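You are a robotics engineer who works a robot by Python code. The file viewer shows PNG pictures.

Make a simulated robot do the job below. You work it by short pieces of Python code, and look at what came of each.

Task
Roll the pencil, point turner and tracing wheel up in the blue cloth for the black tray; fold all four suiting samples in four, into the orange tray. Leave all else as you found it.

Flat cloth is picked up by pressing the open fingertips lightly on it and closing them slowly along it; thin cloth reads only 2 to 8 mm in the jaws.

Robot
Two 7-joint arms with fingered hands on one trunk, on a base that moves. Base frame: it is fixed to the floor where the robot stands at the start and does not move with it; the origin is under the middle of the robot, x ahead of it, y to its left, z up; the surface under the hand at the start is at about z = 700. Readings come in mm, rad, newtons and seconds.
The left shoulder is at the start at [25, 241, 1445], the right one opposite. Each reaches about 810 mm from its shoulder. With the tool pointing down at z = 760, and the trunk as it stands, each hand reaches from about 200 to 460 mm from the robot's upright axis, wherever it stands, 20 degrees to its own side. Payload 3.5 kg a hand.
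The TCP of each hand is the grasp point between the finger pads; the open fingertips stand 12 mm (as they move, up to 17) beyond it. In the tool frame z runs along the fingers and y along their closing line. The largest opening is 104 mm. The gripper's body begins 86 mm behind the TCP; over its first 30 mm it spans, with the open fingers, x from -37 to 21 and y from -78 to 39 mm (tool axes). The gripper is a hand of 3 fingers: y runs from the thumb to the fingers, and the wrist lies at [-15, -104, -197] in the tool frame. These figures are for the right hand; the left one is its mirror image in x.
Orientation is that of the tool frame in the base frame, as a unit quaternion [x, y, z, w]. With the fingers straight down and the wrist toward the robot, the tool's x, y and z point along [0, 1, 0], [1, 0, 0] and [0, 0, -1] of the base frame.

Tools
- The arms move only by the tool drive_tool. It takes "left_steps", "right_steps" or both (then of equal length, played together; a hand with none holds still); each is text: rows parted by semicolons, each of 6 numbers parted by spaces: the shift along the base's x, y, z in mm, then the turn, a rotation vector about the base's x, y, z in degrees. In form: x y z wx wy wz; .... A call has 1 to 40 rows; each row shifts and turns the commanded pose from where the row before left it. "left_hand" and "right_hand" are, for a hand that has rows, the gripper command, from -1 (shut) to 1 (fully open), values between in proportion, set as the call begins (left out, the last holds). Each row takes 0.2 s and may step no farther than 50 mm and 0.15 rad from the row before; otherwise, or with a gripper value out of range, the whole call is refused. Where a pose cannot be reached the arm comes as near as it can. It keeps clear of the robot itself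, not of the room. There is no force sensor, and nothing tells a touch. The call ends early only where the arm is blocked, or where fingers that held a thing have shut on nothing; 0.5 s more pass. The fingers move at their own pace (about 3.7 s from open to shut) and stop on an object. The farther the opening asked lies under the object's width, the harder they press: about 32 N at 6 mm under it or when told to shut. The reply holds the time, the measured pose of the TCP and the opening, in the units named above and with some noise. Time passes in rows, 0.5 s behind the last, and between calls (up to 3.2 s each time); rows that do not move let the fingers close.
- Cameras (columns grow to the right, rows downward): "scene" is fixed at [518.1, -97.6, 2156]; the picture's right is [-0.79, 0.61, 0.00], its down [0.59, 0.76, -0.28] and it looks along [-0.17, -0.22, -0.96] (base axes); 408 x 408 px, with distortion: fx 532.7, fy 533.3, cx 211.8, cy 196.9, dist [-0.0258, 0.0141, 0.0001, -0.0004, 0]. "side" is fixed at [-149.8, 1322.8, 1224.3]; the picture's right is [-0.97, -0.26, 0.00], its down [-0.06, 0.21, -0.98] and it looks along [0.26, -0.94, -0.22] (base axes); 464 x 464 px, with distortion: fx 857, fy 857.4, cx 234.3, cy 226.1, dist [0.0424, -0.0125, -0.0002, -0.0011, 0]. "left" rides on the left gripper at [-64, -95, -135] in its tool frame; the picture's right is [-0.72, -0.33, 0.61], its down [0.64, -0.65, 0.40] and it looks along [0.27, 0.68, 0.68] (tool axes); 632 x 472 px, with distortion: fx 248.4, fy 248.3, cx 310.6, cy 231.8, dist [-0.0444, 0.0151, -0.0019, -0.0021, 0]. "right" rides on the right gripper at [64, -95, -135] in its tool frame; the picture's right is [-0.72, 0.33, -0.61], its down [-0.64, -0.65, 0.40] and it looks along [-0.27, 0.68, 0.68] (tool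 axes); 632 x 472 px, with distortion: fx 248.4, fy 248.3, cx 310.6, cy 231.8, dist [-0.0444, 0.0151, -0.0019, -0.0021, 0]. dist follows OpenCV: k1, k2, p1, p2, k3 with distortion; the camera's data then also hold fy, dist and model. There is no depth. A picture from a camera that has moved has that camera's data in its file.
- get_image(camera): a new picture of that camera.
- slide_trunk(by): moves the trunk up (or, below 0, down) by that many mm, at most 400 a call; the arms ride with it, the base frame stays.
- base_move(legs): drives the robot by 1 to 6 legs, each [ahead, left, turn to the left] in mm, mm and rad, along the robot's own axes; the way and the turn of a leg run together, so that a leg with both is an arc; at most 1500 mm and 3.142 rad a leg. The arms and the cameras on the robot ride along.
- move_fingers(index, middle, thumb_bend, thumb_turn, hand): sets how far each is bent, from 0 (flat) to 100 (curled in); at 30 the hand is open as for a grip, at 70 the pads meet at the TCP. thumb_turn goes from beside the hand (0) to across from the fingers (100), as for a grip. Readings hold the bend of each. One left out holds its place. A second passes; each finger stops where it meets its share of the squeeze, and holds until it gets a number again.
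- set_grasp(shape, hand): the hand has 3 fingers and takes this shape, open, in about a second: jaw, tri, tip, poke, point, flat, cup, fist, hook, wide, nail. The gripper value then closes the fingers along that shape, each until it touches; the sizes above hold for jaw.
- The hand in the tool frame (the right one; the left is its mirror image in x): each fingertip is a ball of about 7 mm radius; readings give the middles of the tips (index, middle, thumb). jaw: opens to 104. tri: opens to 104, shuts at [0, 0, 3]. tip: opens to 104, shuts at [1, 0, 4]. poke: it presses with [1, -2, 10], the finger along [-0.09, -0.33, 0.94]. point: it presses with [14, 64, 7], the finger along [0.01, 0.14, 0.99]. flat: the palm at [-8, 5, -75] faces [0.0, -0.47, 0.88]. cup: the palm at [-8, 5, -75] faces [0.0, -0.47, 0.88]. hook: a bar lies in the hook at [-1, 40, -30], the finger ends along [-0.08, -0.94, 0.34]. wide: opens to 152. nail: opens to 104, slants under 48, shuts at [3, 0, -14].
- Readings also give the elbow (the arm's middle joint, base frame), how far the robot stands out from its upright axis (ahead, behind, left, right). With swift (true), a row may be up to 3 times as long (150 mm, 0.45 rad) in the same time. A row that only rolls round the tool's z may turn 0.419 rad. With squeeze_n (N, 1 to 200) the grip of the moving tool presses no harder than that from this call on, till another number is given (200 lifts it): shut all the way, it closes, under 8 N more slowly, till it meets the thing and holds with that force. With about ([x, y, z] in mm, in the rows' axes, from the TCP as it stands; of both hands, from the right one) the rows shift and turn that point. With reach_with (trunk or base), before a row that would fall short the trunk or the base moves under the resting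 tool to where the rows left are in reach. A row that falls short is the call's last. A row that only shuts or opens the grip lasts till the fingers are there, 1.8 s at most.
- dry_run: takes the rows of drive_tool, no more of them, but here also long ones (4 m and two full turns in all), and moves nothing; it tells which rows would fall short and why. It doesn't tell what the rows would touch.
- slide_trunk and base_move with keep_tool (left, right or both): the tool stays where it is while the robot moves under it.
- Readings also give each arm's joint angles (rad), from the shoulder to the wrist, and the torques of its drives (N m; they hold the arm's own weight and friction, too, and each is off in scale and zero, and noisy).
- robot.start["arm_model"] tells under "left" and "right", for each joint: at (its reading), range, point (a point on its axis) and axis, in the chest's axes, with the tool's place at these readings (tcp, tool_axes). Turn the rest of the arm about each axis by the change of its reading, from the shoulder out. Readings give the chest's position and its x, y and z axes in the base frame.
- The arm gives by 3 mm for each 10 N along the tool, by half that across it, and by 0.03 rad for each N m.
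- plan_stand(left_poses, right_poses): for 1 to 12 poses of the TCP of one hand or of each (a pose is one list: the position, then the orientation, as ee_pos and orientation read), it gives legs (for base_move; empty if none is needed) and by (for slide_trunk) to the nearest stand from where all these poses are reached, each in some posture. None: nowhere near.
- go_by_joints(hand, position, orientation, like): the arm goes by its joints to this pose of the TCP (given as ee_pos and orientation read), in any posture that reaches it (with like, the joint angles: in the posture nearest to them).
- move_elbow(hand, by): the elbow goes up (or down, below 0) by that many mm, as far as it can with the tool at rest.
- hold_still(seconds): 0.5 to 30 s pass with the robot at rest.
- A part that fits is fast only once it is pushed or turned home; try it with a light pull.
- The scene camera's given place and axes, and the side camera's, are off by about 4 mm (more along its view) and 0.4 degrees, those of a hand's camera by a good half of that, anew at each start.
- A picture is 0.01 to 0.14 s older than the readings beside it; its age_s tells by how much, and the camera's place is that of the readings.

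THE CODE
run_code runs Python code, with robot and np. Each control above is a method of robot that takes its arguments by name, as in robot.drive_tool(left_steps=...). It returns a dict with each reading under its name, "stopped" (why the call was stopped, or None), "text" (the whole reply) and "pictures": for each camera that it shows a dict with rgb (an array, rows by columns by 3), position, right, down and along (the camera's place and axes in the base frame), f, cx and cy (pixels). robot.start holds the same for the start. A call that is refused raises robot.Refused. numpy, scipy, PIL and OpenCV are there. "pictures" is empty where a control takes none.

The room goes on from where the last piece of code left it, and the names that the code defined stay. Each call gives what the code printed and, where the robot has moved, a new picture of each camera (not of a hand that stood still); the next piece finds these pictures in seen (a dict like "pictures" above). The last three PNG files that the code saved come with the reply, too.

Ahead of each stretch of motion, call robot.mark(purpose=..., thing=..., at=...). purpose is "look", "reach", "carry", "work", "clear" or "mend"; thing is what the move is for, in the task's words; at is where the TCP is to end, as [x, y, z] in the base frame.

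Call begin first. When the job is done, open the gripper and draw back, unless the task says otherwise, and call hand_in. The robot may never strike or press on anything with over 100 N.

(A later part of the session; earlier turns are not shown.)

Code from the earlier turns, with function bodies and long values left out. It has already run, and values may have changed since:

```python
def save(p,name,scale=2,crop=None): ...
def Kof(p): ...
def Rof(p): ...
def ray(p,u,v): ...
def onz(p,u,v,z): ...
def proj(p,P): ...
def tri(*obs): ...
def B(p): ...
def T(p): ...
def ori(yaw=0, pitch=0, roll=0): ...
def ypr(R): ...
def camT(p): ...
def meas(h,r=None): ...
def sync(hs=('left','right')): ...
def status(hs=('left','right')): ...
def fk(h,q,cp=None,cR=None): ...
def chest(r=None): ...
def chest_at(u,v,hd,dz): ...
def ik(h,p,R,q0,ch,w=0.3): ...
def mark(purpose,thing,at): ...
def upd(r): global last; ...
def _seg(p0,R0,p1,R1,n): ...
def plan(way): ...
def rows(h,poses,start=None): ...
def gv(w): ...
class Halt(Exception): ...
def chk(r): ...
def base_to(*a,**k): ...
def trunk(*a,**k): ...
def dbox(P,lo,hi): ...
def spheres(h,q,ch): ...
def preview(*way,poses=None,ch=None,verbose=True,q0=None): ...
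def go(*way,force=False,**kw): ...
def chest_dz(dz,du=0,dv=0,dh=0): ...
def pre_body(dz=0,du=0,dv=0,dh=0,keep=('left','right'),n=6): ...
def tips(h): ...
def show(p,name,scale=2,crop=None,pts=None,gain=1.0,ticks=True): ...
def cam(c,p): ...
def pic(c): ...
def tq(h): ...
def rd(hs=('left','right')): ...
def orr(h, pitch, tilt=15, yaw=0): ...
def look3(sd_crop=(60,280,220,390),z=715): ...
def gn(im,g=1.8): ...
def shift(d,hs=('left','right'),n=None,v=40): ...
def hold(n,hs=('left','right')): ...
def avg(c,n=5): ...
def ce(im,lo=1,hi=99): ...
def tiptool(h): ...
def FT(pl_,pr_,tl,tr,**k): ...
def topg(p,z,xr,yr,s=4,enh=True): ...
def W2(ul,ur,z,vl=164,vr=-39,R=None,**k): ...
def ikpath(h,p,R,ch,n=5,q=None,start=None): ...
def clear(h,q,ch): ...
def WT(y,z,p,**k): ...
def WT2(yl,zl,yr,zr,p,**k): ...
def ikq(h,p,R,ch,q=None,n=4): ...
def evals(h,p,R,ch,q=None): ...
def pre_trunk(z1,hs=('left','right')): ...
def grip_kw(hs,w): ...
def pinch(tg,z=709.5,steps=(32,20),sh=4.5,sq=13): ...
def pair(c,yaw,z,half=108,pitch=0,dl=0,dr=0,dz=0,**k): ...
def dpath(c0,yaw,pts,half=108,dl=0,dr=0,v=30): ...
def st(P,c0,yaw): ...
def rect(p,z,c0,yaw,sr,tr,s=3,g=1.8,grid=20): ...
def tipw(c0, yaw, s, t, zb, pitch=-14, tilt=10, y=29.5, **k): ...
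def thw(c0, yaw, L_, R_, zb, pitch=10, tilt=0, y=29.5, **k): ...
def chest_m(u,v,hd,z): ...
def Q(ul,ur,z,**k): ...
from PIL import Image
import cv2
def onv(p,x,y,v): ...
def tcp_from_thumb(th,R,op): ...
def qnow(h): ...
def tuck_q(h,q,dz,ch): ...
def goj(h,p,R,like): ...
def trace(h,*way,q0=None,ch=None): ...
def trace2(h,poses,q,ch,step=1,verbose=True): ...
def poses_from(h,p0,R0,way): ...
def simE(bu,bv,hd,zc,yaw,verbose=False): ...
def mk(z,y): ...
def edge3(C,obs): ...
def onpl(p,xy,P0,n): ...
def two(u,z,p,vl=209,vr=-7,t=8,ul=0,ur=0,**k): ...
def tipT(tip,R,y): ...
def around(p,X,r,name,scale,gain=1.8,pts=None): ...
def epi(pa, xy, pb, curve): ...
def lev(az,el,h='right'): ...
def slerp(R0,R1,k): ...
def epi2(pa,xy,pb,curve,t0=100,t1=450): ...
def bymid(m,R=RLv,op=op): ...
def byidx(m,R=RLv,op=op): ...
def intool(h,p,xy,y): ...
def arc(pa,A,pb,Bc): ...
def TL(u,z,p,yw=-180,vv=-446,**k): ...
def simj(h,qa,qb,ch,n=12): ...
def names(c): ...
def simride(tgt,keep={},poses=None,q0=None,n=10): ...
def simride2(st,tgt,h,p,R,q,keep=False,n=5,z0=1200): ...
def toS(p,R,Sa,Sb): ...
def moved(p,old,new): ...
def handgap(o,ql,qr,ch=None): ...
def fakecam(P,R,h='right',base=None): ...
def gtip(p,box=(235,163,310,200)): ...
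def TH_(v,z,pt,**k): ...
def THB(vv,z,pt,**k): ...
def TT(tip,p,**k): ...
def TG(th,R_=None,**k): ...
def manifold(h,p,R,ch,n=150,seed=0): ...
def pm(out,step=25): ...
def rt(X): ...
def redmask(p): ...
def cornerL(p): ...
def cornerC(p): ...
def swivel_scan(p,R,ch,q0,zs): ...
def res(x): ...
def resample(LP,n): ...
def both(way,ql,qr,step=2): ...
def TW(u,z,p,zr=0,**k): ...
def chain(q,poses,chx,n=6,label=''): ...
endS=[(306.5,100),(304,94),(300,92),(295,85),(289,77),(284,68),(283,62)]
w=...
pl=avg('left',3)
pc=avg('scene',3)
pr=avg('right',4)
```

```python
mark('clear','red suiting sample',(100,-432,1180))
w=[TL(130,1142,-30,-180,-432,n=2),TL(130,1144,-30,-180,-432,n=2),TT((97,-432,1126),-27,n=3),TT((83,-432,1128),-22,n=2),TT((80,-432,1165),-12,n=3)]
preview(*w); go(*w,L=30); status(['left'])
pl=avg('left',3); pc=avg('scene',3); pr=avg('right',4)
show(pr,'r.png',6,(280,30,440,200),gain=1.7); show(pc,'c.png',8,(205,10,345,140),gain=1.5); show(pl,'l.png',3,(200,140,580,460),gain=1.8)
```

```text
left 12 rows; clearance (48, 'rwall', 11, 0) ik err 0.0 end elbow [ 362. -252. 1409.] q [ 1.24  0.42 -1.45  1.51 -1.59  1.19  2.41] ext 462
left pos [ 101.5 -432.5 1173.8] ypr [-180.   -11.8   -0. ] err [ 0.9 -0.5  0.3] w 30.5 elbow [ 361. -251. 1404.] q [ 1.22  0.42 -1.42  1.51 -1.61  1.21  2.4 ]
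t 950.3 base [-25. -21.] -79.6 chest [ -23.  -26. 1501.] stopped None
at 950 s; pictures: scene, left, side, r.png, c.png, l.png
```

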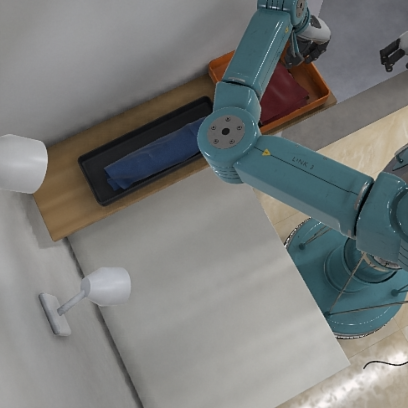

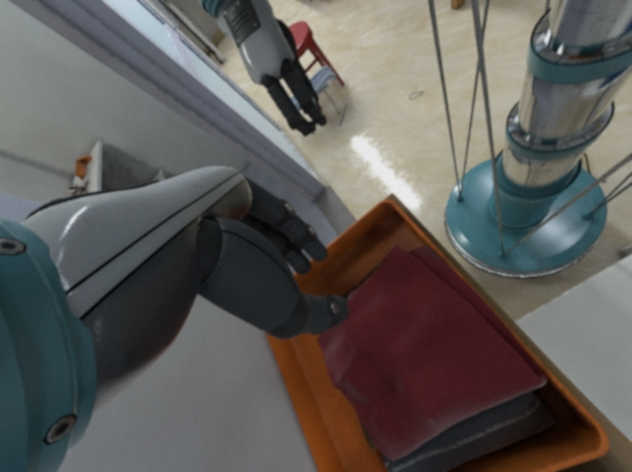

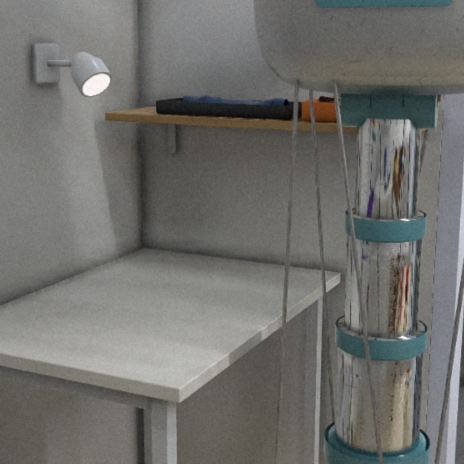

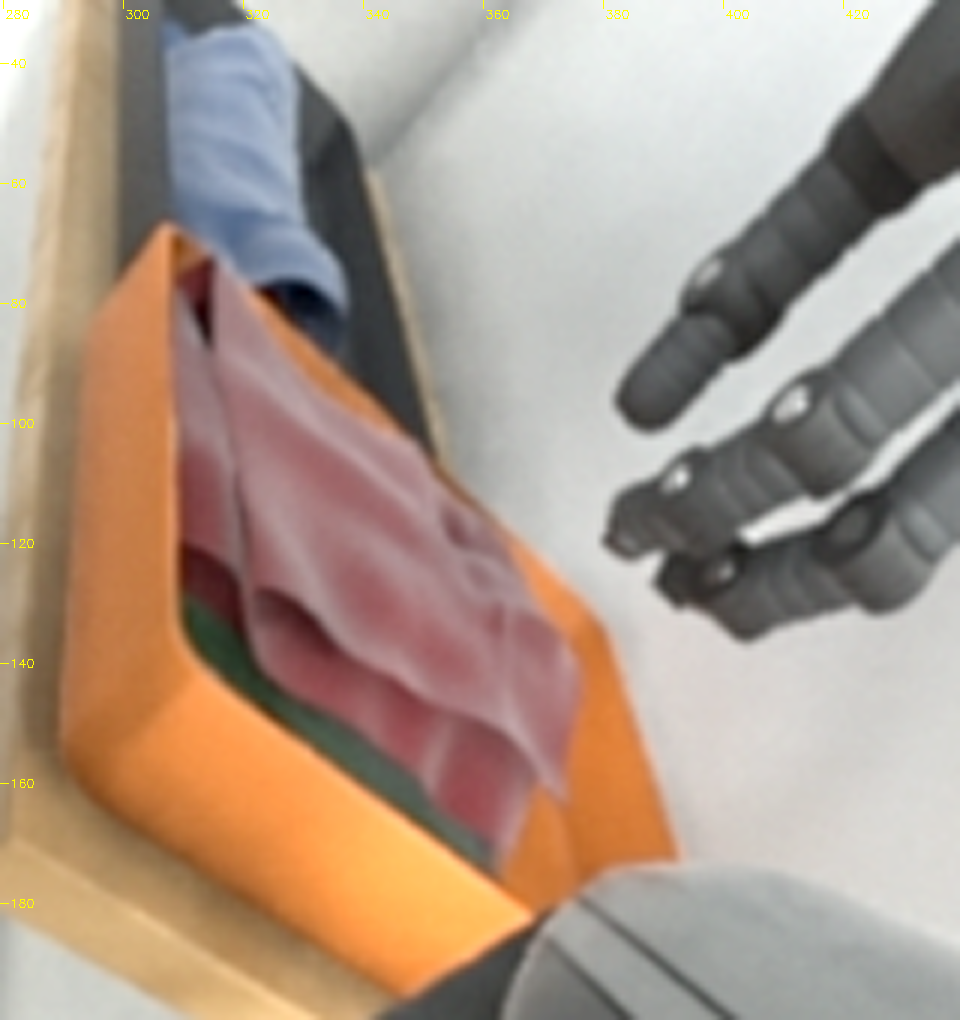

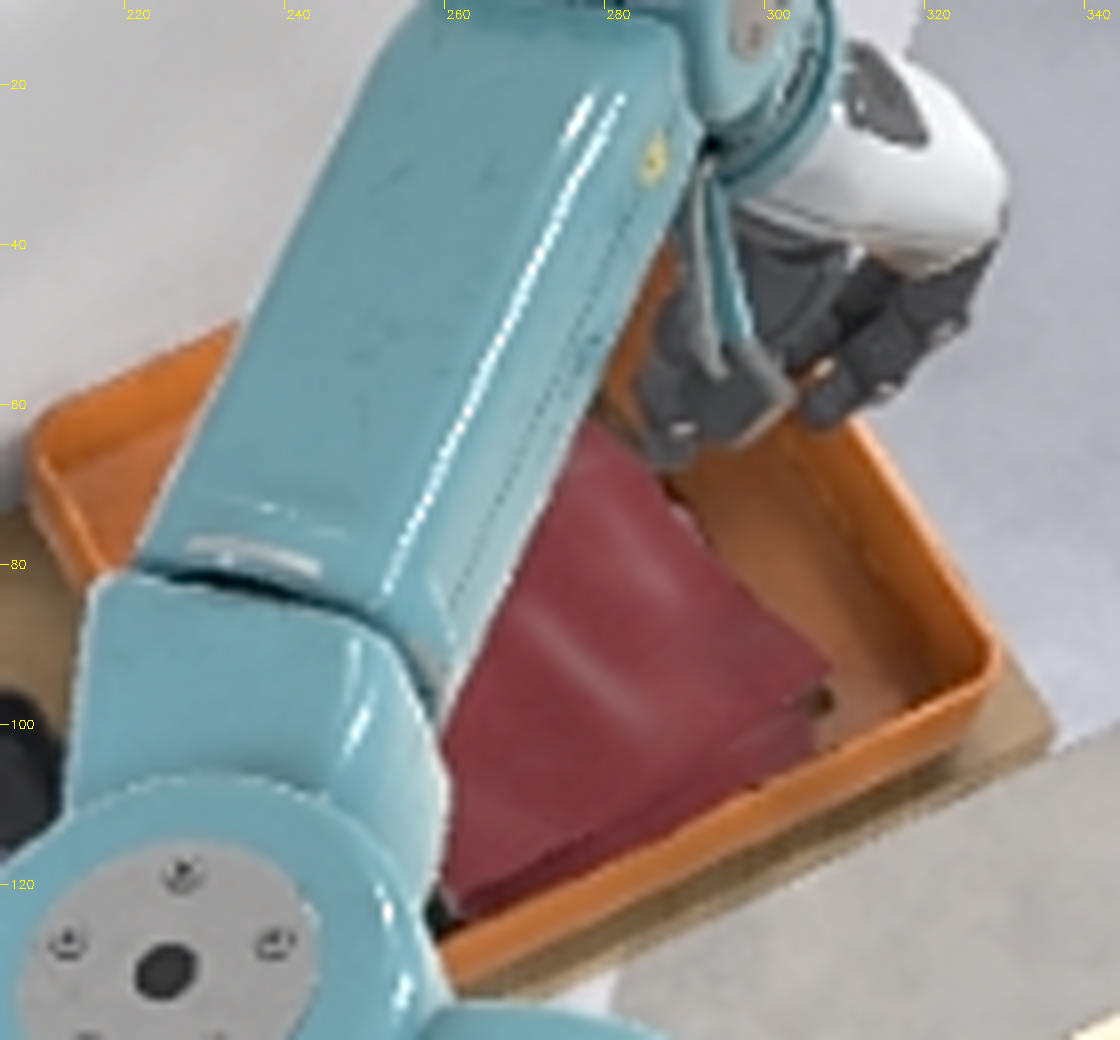

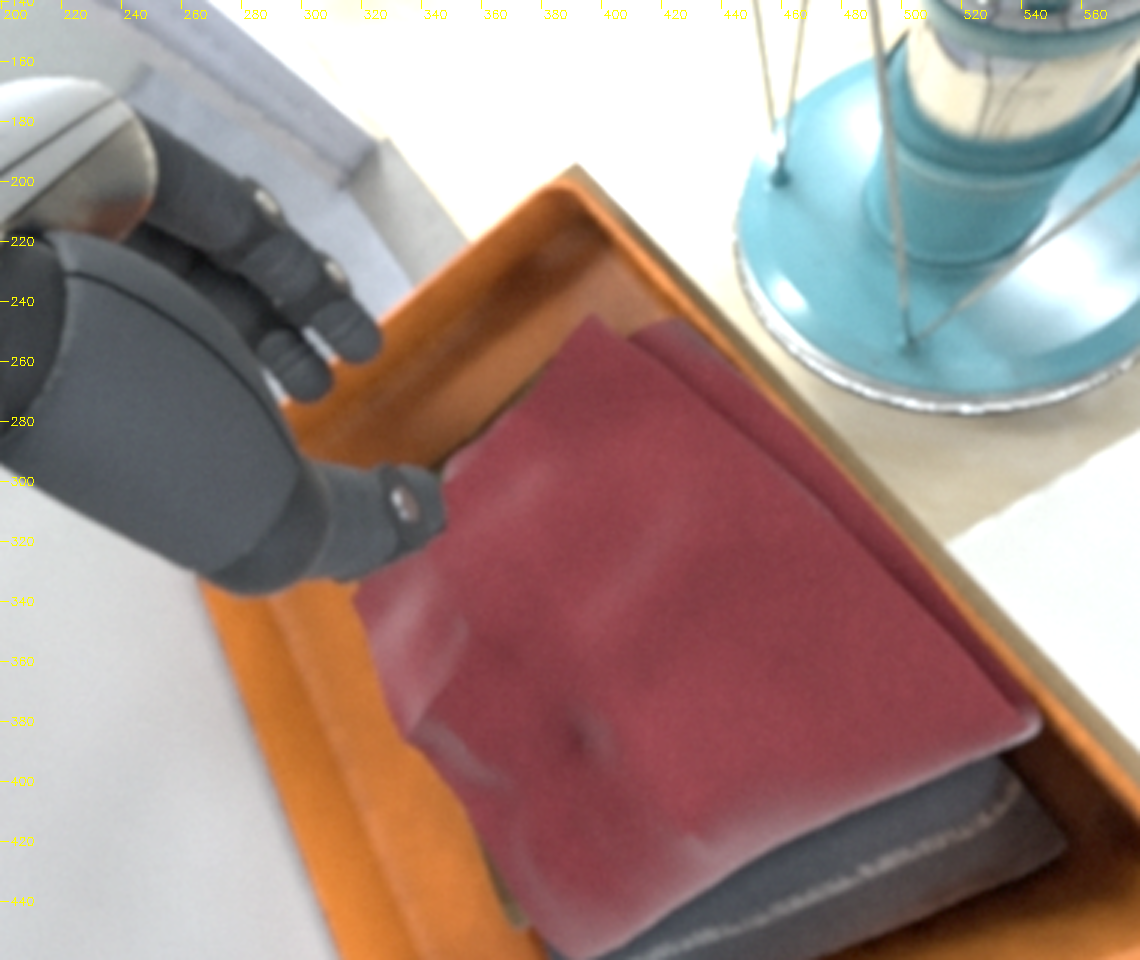

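```python
print(tri((pl,398,244),(pc,308.5,93),(pr,322,129)), tri((pl,545,381),(pr,314,72)))
mark('clear','red suiting sample',(330,-200,1215))
w=[dict(left=((150,-410,1212),ori(-172,-2)),right=(None,None),v=24),dict(left=((270,-310,1228),ori(-145,6)),v=30),dict(left=((335,-190,1215),ori(-122,10)),v=30)]
preview(*w); go(*w,L=100,R=100); status(['left','right'])
pl=avg('left',4); pc=avg('scene',5); pr=avg('right',4); ps=avg('side',4)
show(pc,'c.png',4,(60,10,345,220),gain=1.4); show(pr,'r.png',6,(280,20,420,190),gain=1.7); show(pl,'l.png',2,gain=1.6)
```

```text
(array([  90.7, -383.8, 1099.6]), [4.8, 3.2, 1.9]) (array([ 218.4, -366.3, 1109. ]), [3.4, 3.4])
left 14 rows; clearance (59, 'rwall', 11, 0) ik err 0.0 end elbow [ 485.  119. 1575.] q [ 0.78  2.01 -1.55  2.48 -1.09  0.12  2.17] ext 244
right 14 rows; clearance (151, 'otray', 14, 0) ik err 0.0 end elbow [-485. -180. 1325.] q [ 0.16  0.99 -0.79  2.19  0.84 -0.76 -0.11] ext 317
left pos [ 335.7 -190.  1215.3] ypr [-122.    10.3    0.2] err [ 0.7 -0.   0.3] w 97.5 elbow [ 482.  130. 1563.] q [ 0.92  2.02 -1.65  2.48 -1.23  0.17  2.3 ]
right pos [-127.2 -350.2 1096.1] ypr [-21.9   5.2  -0.1] err [0.1 0.7 0.2] w 97.5 elbow [-484. -180. 1324.] q [ 0.16  0.99 -0.79  2.19  0.84 -0.76 -0.1 ]
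t 953.6 base [-25. -21.] -79.6 chest [ -23.  -26. 1501.] stopped None
at 954 s; pictures: scene, right, left, side, c.png, r.png, l.png
```

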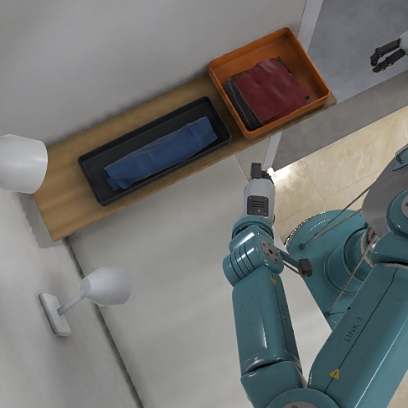

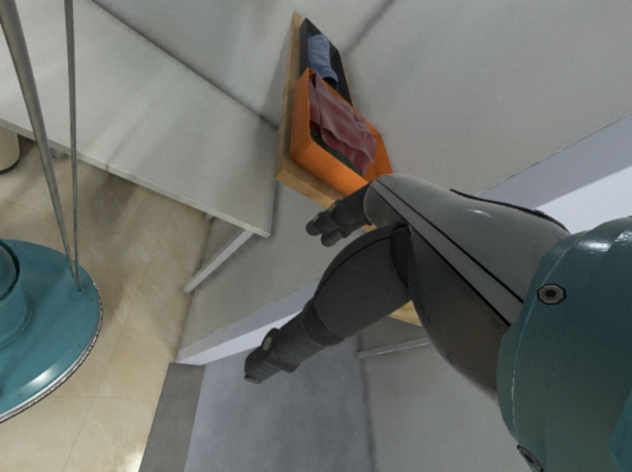

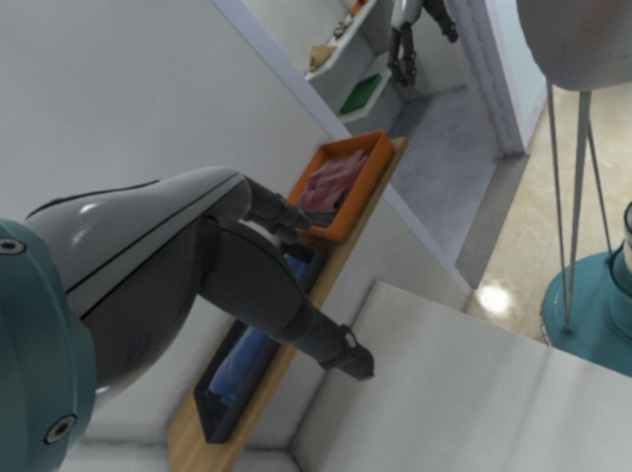

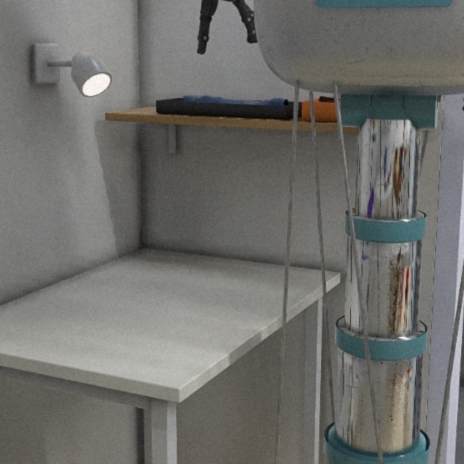

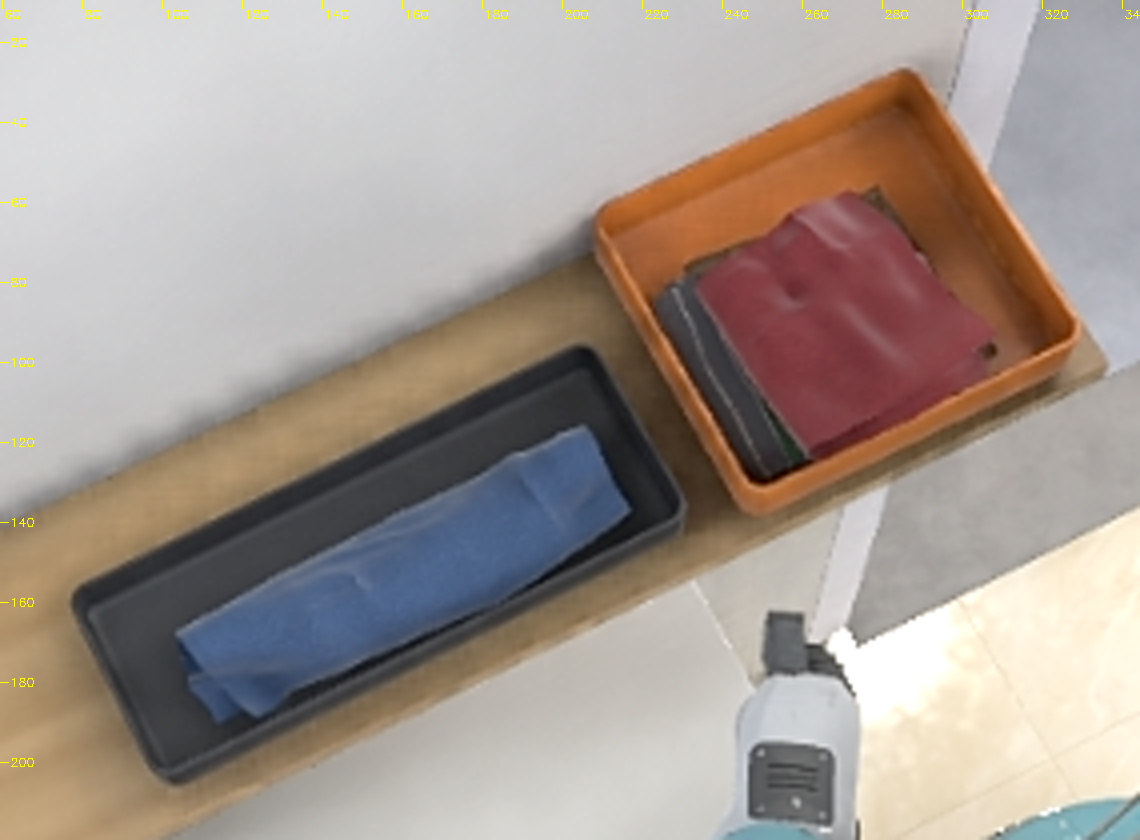

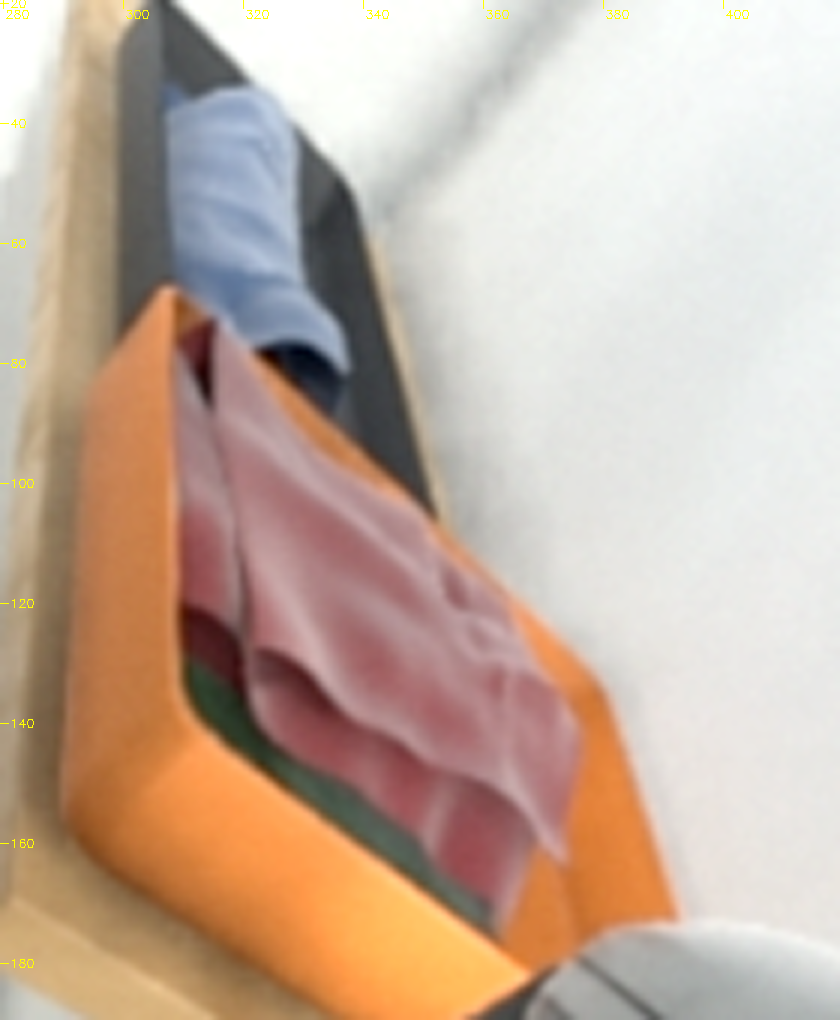

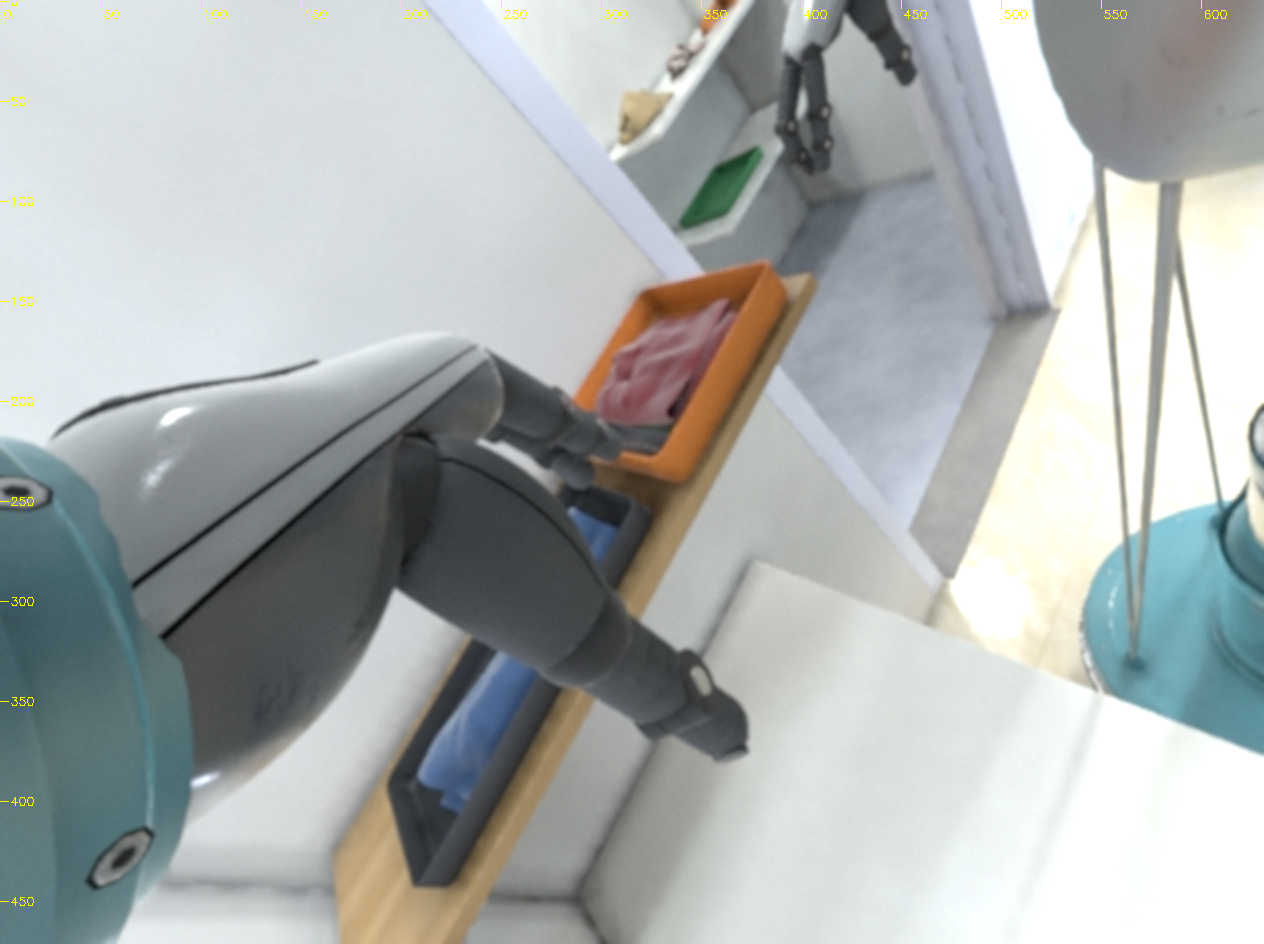

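```python
upd(robot.hold_still(seconds=3))
pc2=avg('scene',5); ps2=avg('side',4)
s0=robot.start['pictures']
Image.fromarray(cv2.resize(np.hstack([s0['scene']['rgb'],pc2['rgb']]),None,fx=1.8,fy=1.8,interpolation=cv2.INTER_CUBIC)).save('c.png')
Image.fromarray(cv2.resize(np.hstack([s0['side']['rgb'],ps2['rgb']]),None,fx=1.6,fy=1.6,interpolation=cv2.INTER_CUBIC)).save('s.png')
d=np.abs(pc2['rgb'].astype(float)-pc['rgb']).mean(2); print('change in trays',d[20:210,70:335].max().round(),d[20:210,70:335].mean().round(1))
C=[onz(pc2,*xy,1105) for xy in [(308.5,93),(272,57),(233,79),(261,123)]]
print(np.round(C),[round(float(np.linalg.norm(C[i]-C[(i+1)%4]))) for i in range(4)])
```

```text
change in trays 128.0 0.6
[[  92. -385. 1105.]
 [ 119. -499. 1105.]
 [ 222. -491. 1105.]
 [ 218. -371. 1105.]] [117, 103, 120, 127]
at 957 s; pictures: scene, side, c.png, s.png
```

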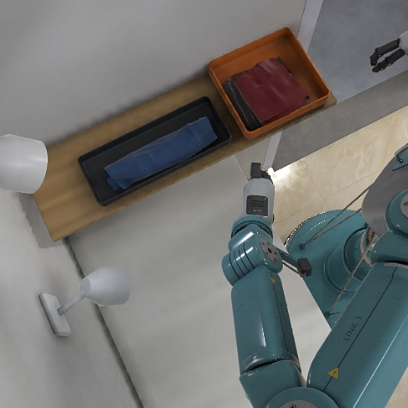

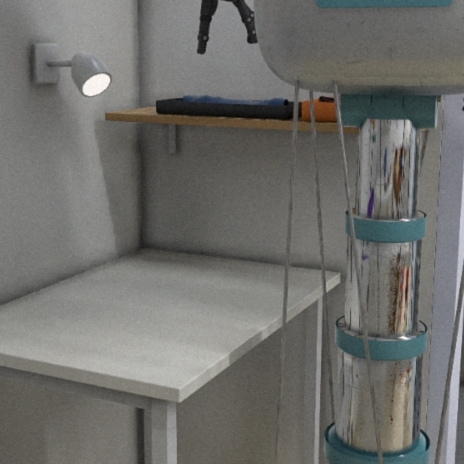

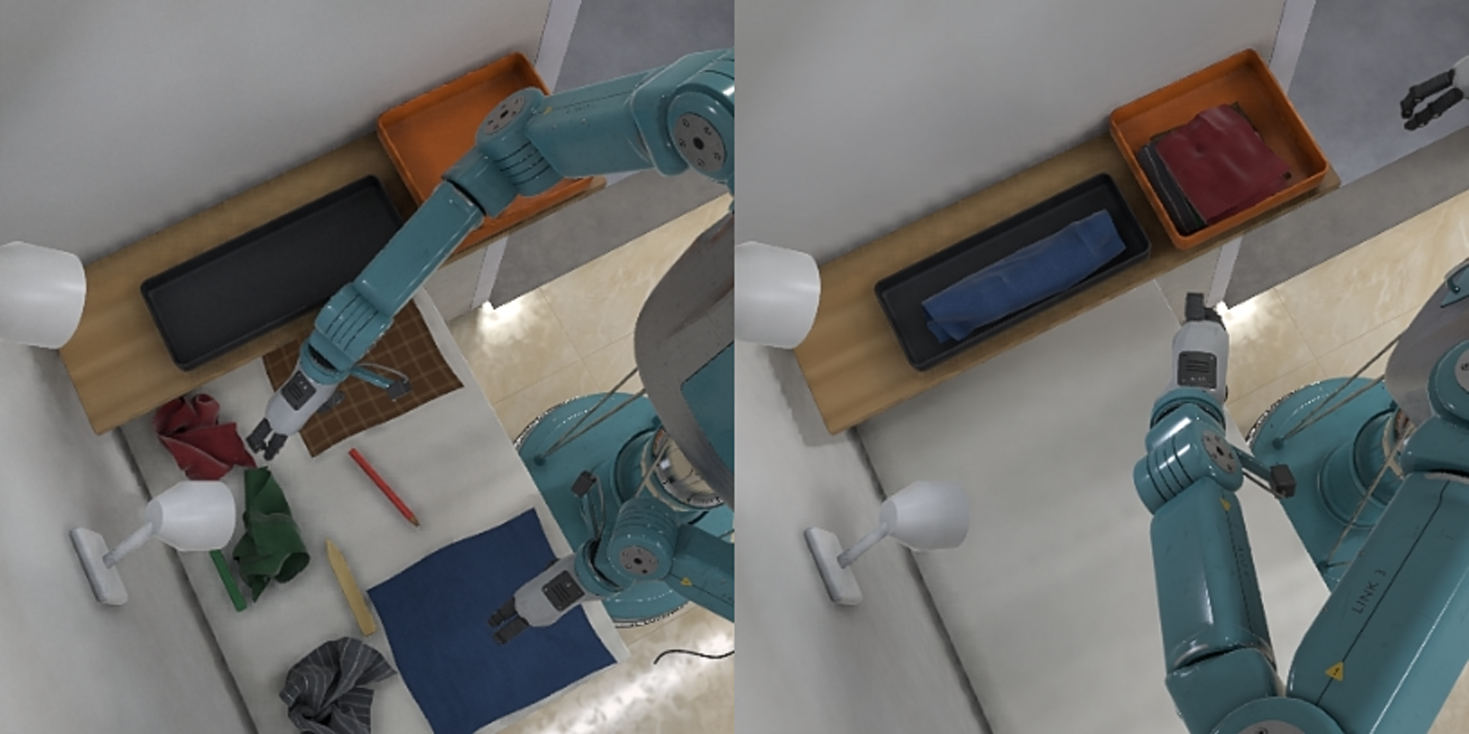

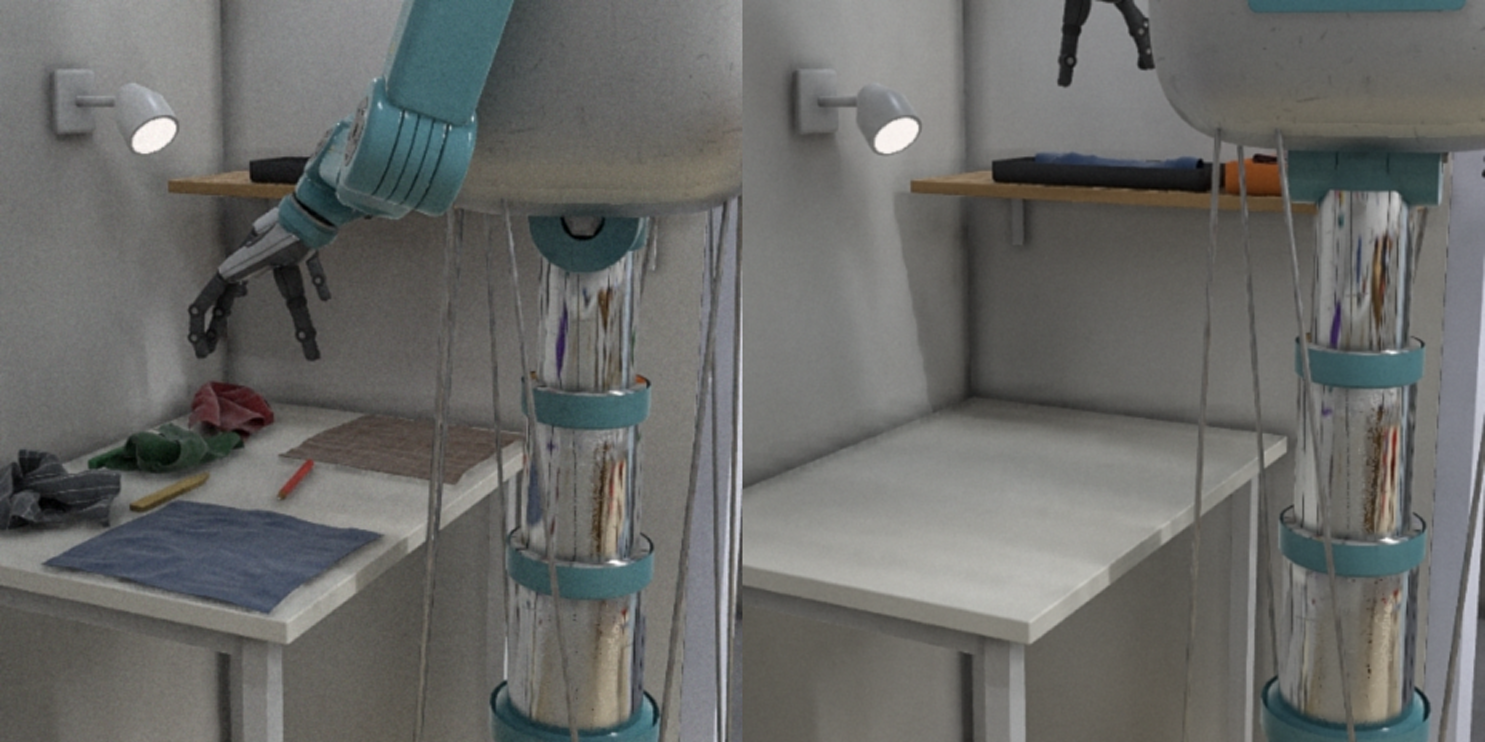

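```python
ys,xs=np.nonzero(d[20:210,70:335]>25); print(len(xs),(xs.min()+70,xs.max()+70),(ys.min()+20,ys.max()+20))
print('orange tray',d[25:140,205:332].max().round(),'black tray',d[95:207,75:232].max().round())
show(pc2,'c.png',9,(205,20,335,140),gain=1.5)
```

```text
79 (np.int64(246), np.int64(275)) (np.int64(163), np.int64(209))
orange tray 6.0 black tray 4.0
at 957 s; pictures: c.png
```

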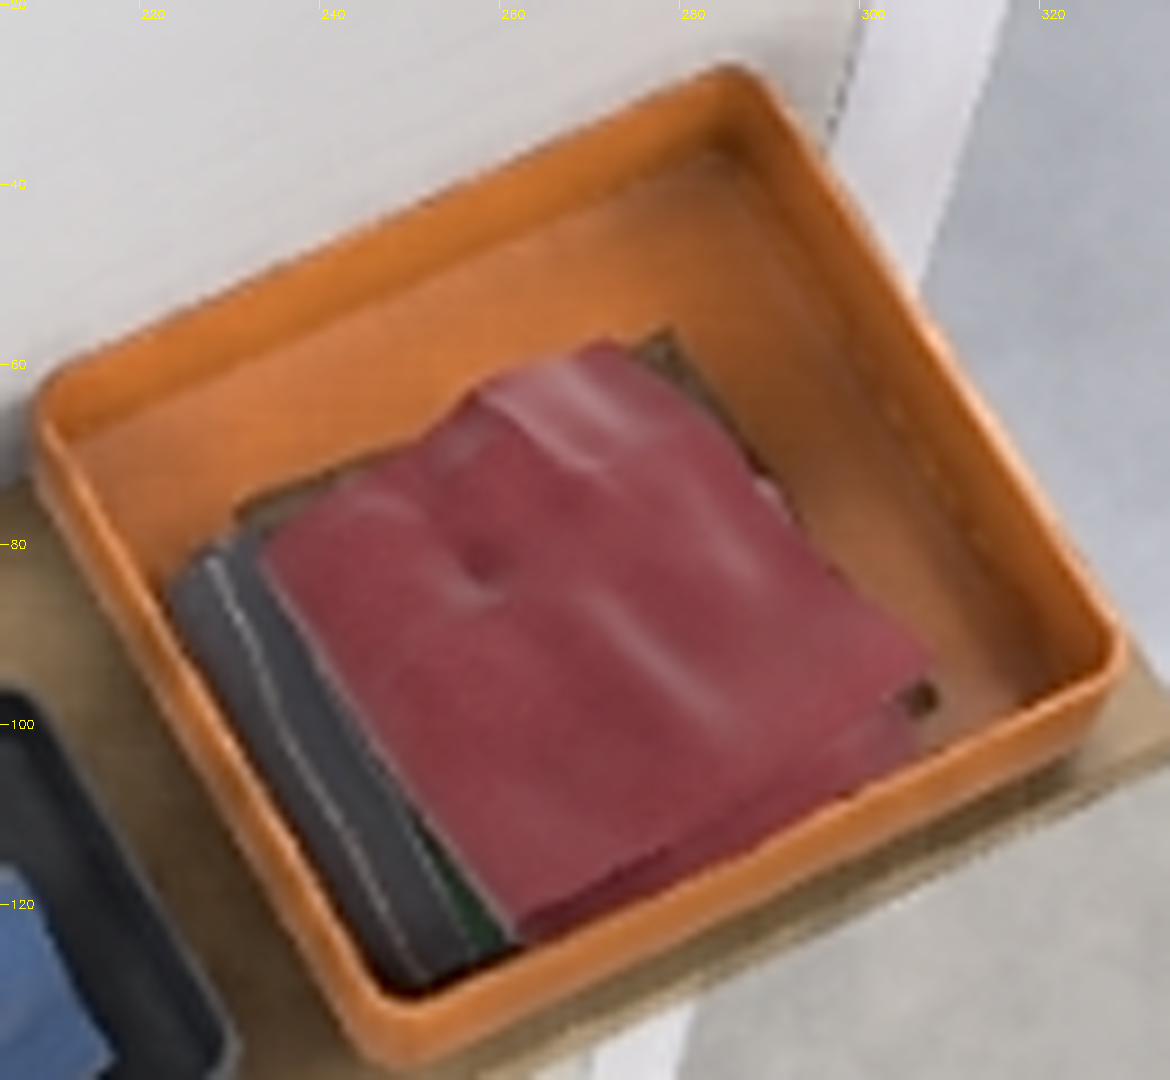

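Request:
hand_in()

```text
Handed in.
```

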